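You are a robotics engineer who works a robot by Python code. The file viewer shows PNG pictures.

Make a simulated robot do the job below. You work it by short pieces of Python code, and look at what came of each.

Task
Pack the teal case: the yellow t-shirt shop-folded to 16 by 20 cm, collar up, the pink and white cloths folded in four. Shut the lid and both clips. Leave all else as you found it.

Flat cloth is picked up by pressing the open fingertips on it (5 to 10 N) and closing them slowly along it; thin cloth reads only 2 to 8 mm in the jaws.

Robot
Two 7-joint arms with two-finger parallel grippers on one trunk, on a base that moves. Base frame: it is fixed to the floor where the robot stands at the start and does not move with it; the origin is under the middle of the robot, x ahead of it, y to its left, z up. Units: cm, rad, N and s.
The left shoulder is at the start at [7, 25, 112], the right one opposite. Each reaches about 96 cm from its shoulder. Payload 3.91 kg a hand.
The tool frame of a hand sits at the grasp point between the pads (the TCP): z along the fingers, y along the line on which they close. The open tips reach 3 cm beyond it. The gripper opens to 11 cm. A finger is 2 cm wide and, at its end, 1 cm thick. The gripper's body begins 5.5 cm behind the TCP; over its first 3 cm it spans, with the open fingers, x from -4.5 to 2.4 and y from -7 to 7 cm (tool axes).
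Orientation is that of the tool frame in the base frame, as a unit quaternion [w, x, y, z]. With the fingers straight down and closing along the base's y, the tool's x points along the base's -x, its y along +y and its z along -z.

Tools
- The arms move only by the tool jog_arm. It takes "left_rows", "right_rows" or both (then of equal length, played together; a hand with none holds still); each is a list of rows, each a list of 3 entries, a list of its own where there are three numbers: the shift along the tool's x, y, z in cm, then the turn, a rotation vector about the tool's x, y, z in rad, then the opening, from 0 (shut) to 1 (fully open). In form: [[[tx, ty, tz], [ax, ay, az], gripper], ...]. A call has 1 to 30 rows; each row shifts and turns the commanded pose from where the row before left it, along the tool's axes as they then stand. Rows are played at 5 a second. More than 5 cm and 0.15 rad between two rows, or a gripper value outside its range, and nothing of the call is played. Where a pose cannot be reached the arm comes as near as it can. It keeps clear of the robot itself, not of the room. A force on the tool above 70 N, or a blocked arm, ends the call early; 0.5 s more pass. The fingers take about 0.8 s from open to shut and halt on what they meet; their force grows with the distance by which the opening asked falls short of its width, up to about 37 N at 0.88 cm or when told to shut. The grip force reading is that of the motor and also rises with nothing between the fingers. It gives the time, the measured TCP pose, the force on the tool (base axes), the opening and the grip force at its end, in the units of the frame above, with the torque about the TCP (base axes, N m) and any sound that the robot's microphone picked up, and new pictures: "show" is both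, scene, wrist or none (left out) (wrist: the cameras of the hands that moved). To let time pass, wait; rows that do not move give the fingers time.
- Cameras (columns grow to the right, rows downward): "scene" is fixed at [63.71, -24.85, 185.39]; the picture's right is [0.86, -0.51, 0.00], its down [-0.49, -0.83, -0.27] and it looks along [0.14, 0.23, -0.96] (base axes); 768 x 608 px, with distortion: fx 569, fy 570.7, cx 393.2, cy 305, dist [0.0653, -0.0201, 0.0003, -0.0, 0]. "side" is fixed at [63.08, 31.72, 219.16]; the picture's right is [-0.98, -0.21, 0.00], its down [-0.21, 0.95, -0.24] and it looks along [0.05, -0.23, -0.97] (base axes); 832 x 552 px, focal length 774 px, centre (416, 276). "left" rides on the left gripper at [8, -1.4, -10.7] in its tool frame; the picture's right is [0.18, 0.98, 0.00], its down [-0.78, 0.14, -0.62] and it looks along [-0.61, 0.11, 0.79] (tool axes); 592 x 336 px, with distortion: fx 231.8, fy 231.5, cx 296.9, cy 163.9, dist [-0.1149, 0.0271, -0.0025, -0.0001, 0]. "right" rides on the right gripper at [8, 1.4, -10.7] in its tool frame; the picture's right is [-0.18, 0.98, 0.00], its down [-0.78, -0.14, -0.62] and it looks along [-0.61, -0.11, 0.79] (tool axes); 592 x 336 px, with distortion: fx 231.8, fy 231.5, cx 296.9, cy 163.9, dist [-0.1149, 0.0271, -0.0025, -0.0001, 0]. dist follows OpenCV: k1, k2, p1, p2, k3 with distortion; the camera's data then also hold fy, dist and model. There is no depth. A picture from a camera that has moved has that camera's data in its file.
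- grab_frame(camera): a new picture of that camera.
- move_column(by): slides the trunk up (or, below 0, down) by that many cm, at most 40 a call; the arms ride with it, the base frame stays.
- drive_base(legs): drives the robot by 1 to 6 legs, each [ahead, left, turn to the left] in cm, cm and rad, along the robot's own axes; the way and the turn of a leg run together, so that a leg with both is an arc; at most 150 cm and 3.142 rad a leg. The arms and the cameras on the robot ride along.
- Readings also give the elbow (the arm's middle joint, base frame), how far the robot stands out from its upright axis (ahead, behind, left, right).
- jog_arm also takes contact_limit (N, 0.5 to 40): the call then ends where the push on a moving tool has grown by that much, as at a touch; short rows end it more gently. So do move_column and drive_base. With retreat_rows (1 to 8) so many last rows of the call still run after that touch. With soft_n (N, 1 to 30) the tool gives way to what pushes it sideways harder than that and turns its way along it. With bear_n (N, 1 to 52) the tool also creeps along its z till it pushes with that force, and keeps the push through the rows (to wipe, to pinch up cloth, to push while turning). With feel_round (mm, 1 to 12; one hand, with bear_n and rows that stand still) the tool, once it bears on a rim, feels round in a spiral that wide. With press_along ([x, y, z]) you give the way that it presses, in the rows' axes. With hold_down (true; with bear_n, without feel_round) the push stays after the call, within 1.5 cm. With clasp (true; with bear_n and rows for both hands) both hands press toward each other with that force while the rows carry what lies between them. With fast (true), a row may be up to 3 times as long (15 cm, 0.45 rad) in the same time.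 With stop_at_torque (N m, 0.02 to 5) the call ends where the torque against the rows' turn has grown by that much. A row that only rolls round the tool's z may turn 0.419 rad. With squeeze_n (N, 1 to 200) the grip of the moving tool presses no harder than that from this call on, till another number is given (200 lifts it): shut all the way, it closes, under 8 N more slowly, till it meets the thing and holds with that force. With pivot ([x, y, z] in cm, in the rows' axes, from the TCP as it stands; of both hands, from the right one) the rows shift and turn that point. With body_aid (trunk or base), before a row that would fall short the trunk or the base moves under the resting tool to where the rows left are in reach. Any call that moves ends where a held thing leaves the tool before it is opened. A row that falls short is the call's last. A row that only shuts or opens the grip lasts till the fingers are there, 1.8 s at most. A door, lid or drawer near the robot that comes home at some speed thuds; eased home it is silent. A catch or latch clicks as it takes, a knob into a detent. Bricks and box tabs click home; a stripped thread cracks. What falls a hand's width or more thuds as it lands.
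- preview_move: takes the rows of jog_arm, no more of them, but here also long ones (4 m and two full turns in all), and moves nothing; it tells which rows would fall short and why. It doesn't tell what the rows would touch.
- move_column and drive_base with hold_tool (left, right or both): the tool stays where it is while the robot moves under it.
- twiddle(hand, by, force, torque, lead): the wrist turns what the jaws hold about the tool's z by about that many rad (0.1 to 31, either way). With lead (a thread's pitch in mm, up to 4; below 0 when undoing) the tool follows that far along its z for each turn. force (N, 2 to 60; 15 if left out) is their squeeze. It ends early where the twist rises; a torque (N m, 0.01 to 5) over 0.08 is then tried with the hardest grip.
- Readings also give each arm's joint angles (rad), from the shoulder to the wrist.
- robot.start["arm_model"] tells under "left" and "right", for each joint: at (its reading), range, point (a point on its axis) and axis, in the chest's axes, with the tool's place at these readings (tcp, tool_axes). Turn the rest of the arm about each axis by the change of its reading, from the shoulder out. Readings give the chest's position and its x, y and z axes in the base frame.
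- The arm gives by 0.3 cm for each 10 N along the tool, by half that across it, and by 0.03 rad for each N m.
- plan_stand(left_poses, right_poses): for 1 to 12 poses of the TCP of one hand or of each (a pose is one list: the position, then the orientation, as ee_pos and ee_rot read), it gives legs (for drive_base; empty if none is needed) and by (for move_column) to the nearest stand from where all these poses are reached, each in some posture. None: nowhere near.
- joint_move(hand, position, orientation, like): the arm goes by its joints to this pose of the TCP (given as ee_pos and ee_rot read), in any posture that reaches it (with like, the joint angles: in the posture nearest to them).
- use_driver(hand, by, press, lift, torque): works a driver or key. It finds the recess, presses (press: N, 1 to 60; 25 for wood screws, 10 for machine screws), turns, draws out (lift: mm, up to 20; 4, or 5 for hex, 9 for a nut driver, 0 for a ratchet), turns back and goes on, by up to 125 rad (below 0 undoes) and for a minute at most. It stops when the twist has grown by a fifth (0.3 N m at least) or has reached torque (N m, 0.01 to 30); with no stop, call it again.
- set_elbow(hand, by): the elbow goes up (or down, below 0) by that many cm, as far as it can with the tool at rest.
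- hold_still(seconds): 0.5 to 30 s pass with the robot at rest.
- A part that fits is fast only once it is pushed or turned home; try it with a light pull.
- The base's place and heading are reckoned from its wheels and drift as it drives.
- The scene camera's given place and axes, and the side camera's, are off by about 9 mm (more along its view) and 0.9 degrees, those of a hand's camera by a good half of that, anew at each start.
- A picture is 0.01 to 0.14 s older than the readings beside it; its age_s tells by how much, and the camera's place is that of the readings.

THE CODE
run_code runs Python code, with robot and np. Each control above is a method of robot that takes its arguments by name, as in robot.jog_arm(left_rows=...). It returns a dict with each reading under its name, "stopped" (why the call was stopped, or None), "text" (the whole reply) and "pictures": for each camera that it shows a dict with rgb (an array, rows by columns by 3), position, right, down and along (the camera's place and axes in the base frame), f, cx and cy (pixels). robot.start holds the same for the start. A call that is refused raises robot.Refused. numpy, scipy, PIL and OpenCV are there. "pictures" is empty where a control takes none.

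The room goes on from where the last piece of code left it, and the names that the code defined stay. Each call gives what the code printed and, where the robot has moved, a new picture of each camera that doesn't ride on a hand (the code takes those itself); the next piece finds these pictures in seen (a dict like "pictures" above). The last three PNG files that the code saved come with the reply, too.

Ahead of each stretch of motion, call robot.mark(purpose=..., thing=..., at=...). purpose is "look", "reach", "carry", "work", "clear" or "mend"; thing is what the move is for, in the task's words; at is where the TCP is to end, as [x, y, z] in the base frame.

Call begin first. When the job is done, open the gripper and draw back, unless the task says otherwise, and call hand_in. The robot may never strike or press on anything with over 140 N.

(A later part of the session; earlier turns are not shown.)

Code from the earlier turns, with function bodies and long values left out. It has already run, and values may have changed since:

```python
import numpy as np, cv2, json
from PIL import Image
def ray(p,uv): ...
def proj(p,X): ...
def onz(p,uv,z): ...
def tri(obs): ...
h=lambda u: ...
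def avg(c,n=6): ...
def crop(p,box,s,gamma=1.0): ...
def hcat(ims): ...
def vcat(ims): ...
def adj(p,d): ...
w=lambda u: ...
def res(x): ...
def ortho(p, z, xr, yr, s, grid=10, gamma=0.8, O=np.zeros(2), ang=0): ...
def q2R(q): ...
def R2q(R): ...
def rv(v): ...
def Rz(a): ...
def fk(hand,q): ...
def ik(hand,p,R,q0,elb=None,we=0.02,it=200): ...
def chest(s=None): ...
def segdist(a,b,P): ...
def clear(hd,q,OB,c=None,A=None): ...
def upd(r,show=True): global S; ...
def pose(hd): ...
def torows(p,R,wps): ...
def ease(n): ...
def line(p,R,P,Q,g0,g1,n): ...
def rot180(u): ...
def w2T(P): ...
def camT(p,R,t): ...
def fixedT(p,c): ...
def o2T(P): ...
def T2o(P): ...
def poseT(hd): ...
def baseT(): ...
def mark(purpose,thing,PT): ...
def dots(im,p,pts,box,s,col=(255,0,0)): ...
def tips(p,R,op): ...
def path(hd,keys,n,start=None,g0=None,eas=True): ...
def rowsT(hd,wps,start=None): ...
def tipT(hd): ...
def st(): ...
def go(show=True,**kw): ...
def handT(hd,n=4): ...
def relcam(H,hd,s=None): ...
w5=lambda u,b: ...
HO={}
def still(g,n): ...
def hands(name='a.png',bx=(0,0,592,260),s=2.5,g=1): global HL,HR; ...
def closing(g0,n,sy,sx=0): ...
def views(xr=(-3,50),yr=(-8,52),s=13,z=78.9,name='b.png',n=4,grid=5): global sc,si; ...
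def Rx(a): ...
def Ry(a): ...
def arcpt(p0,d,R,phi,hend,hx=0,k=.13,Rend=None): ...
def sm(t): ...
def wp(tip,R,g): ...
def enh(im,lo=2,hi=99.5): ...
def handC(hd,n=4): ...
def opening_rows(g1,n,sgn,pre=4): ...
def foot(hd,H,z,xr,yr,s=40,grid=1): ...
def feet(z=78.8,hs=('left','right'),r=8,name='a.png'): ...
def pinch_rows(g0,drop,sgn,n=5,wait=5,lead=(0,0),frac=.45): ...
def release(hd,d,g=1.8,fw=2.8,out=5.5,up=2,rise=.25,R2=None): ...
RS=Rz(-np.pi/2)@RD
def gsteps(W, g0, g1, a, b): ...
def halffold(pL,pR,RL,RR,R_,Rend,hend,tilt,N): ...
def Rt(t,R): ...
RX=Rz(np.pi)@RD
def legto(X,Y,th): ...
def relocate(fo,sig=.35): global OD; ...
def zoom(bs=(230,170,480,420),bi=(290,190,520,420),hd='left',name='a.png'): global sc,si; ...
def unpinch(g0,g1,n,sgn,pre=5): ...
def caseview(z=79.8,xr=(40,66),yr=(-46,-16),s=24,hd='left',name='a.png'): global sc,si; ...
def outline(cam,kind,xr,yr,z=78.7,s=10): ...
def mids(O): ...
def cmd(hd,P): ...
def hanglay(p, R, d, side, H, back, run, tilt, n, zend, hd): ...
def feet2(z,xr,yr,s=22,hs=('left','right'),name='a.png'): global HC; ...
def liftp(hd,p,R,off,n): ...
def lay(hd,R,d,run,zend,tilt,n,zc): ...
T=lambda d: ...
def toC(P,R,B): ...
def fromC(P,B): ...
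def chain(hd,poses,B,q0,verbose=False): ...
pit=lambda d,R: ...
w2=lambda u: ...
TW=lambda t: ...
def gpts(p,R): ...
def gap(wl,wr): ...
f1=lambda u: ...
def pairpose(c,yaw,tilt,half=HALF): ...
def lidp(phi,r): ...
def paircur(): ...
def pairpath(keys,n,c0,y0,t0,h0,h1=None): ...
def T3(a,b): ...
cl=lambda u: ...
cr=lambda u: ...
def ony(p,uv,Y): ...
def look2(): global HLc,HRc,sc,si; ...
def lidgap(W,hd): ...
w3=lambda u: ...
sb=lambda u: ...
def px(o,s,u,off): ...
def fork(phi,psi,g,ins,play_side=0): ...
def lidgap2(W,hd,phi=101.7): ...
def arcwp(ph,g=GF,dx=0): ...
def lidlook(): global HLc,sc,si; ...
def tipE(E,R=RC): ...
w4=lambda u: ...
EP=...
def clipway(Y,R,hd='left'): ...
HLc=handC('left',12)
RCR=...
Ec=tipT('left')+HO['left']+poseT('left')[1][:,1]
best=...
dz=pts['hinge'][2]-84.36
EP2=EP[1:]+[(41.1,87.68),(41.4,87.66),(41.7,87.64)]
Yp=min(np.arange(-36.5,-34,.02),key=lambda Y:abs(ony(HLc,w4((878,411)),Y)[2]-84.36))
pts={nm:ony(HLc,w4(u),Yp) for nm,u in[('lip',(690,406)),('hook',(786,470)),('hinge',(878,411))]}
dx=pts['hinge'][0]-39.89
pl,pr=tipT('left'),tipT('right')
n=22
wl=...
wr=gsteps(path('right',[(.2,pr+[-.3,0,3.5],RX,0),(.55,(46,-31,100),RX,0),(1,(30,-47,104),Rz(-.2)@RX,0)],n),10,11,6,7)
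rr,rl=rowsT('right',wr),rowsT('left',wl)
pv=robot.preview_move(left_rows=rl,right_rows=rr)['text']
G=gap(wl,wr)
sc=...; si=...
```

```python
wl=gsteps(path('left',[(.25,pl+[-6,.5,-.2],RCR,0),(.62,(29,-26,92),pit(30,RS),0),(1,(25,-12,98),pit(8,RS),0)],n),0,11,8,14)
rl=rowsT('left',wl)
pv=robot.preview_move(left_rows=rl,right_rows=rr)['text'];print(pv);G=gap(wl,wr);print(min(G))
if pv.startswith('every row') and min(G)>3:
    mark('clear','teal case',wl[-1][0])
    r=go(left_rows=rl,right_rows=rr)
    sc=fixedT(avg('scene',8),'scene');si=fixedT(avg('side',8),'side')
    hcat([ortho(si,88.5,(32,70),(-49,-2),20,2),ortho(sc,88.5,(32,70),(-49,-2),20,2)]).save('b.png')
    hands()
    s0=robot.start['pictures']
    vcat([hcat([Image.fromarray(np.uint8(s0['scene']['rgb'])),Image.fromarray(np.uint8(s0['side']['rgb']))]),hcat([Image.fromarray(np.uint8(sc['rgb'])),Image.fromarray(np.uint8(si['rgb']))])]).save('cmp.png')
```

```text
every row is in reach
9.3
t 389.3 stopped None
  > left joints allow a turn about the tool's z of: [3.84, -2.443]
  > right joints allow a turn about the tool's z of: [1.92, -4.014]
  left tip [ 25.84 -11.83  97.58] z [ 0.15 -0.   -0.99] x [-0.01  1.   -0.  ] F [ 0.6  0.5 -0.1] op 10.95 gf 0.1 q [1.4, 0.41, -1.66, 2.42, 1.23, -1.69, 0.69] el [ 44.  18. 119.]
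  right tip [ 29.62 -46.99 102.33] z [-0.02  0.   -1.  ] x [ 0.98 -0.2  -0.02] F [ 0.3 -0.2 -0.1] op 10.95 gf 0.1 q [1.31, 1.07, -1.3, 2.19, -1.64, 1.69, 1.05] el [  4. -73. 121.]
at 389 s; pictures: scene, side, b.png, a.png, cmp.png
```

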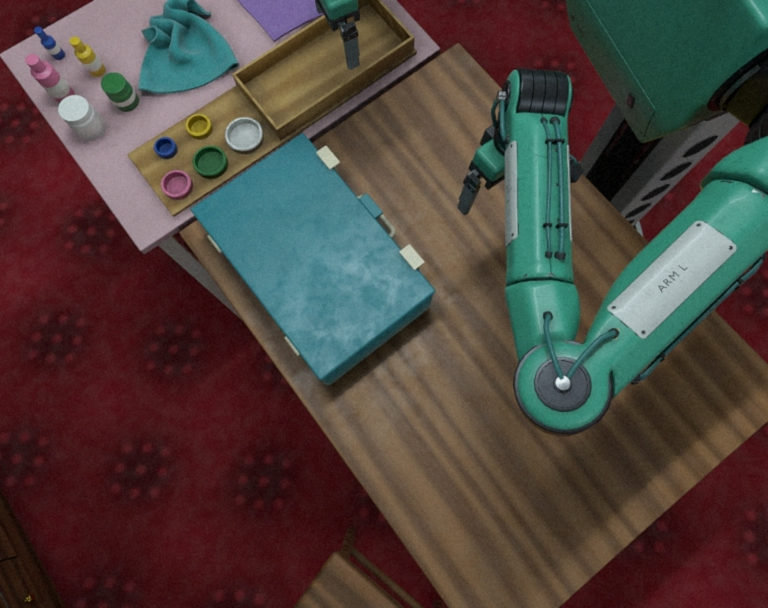

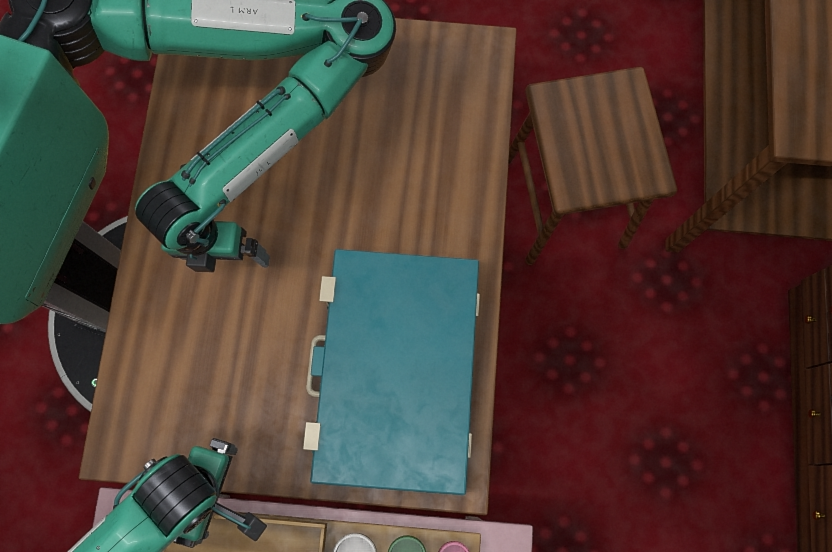

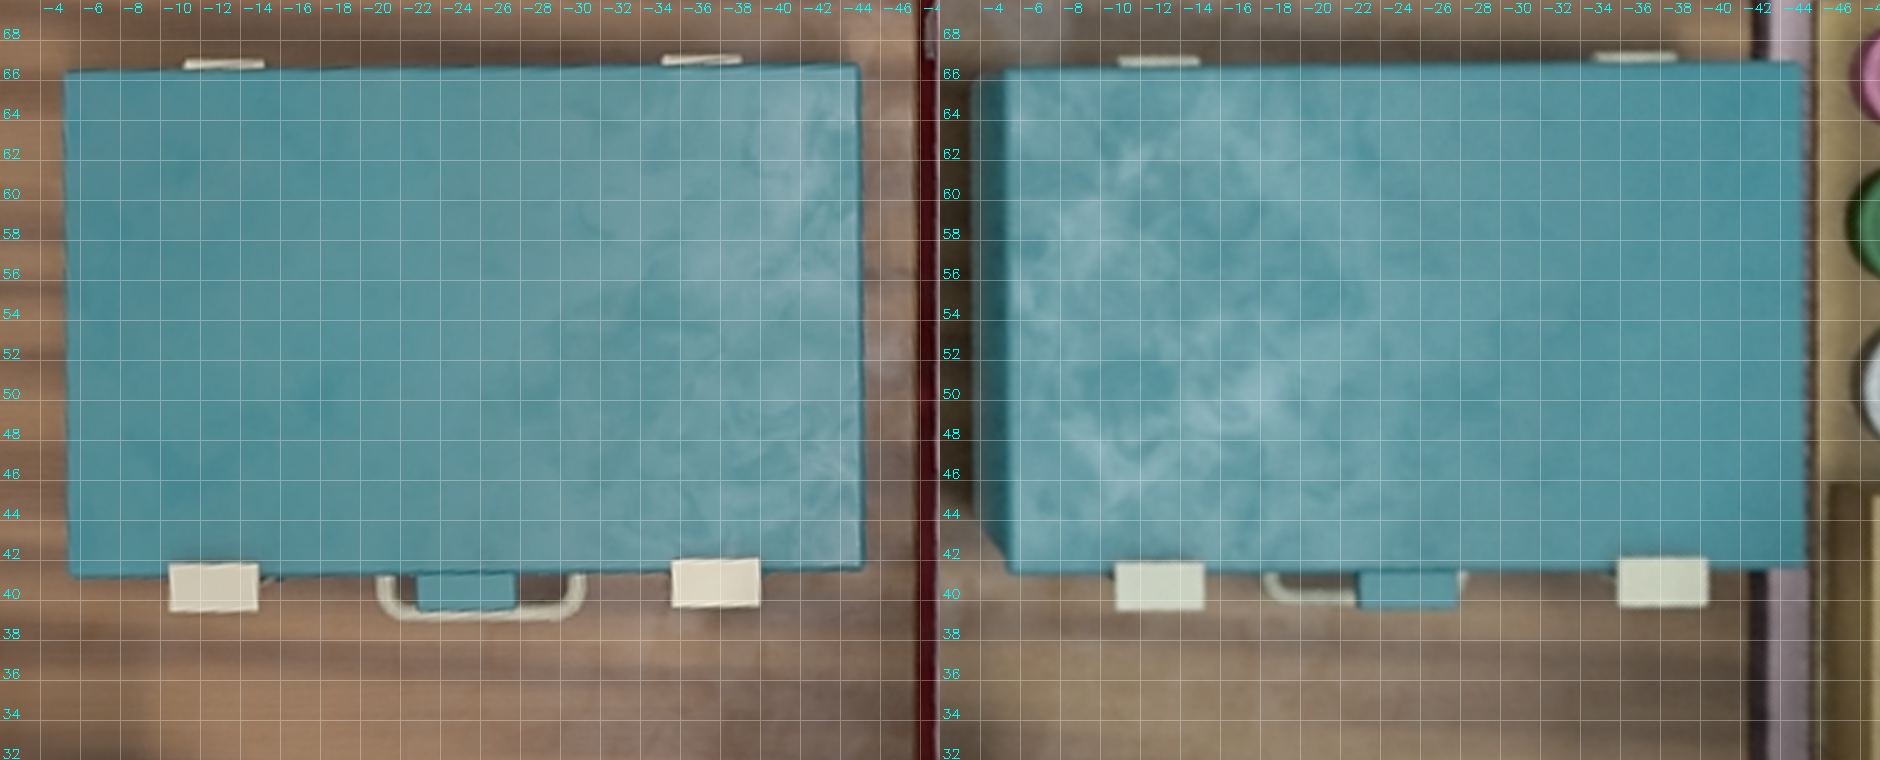

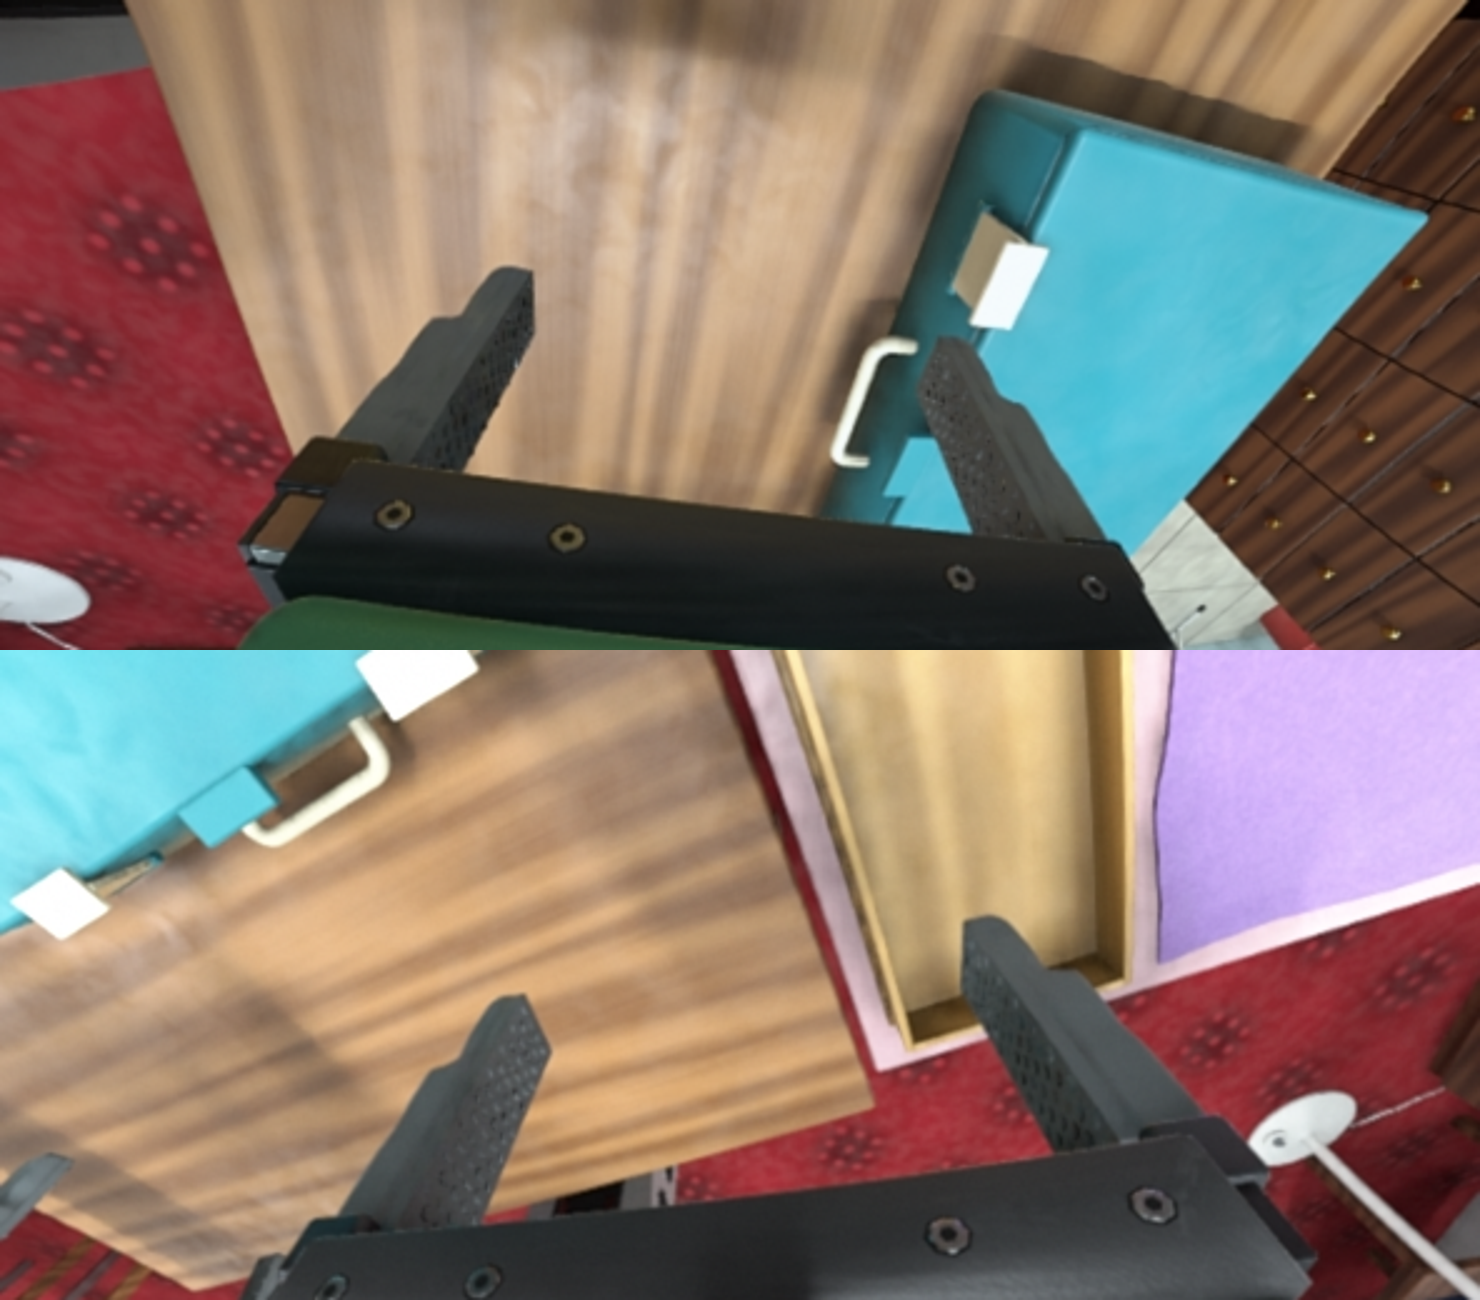

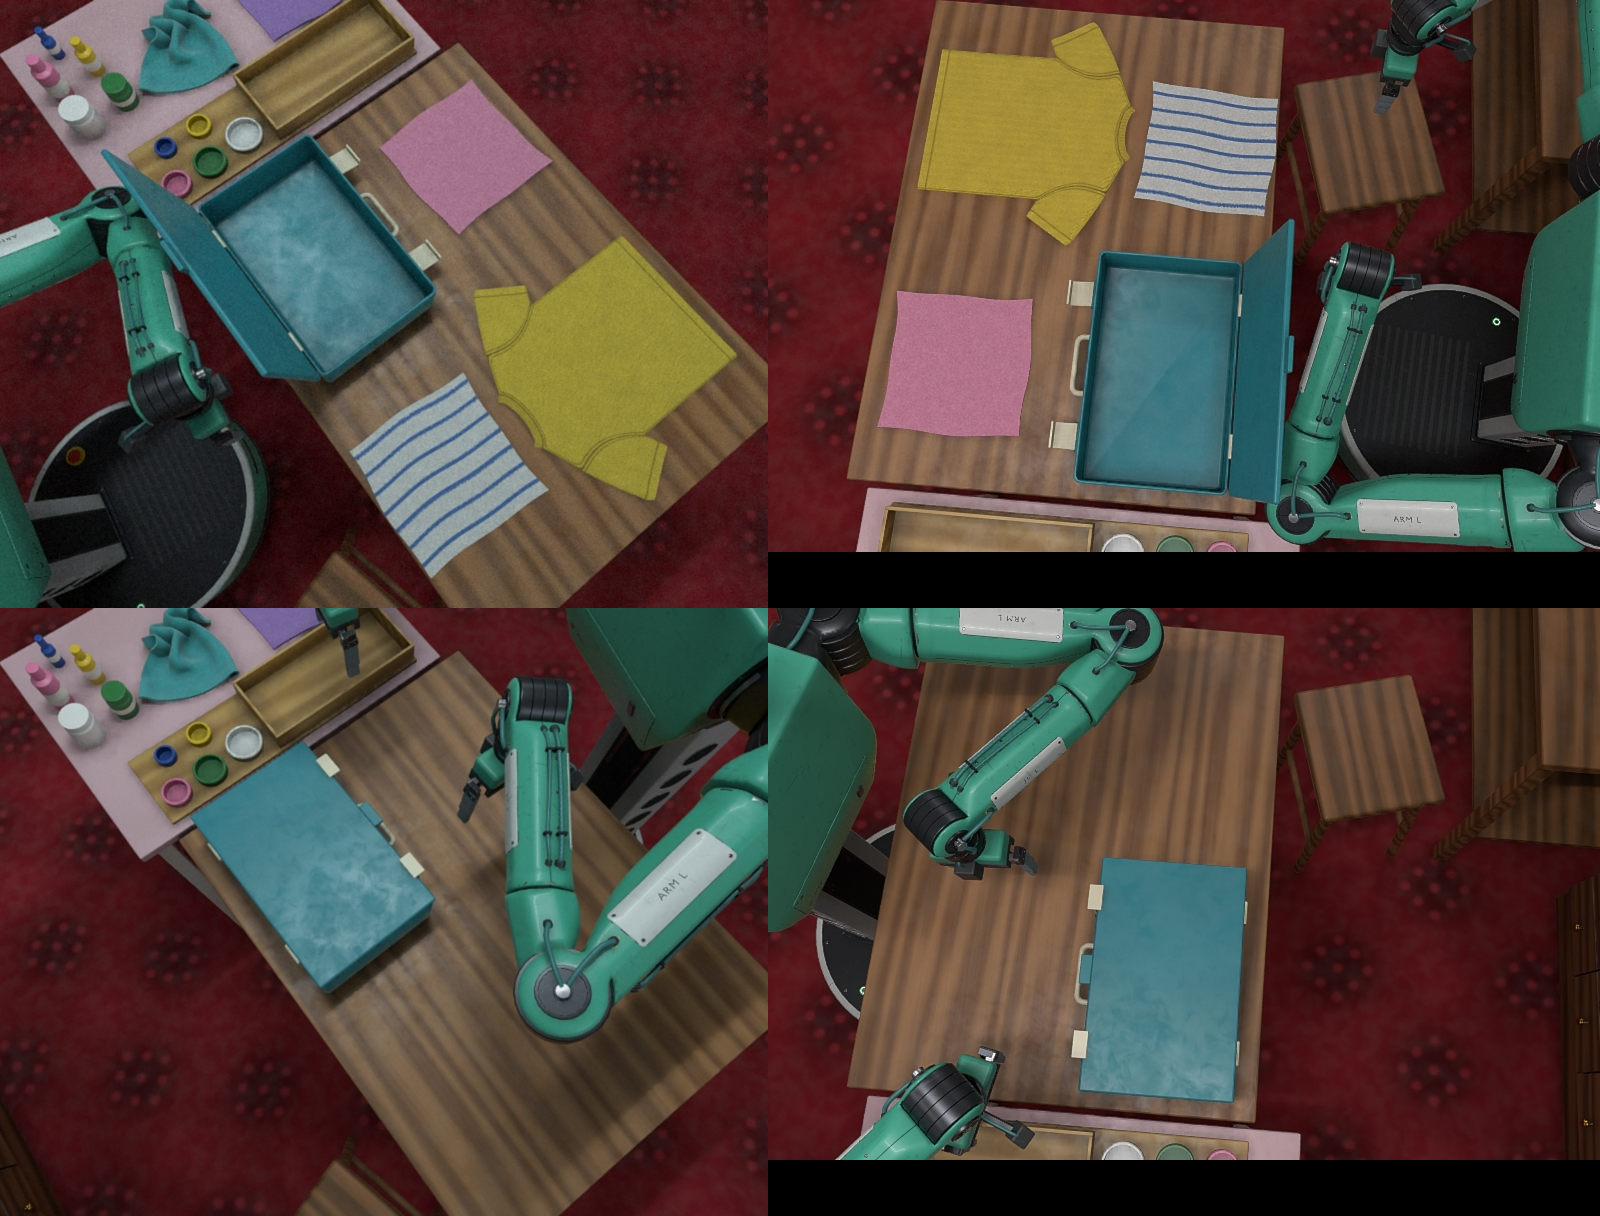

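Request:
hand_in()

```text
Handed in.
```

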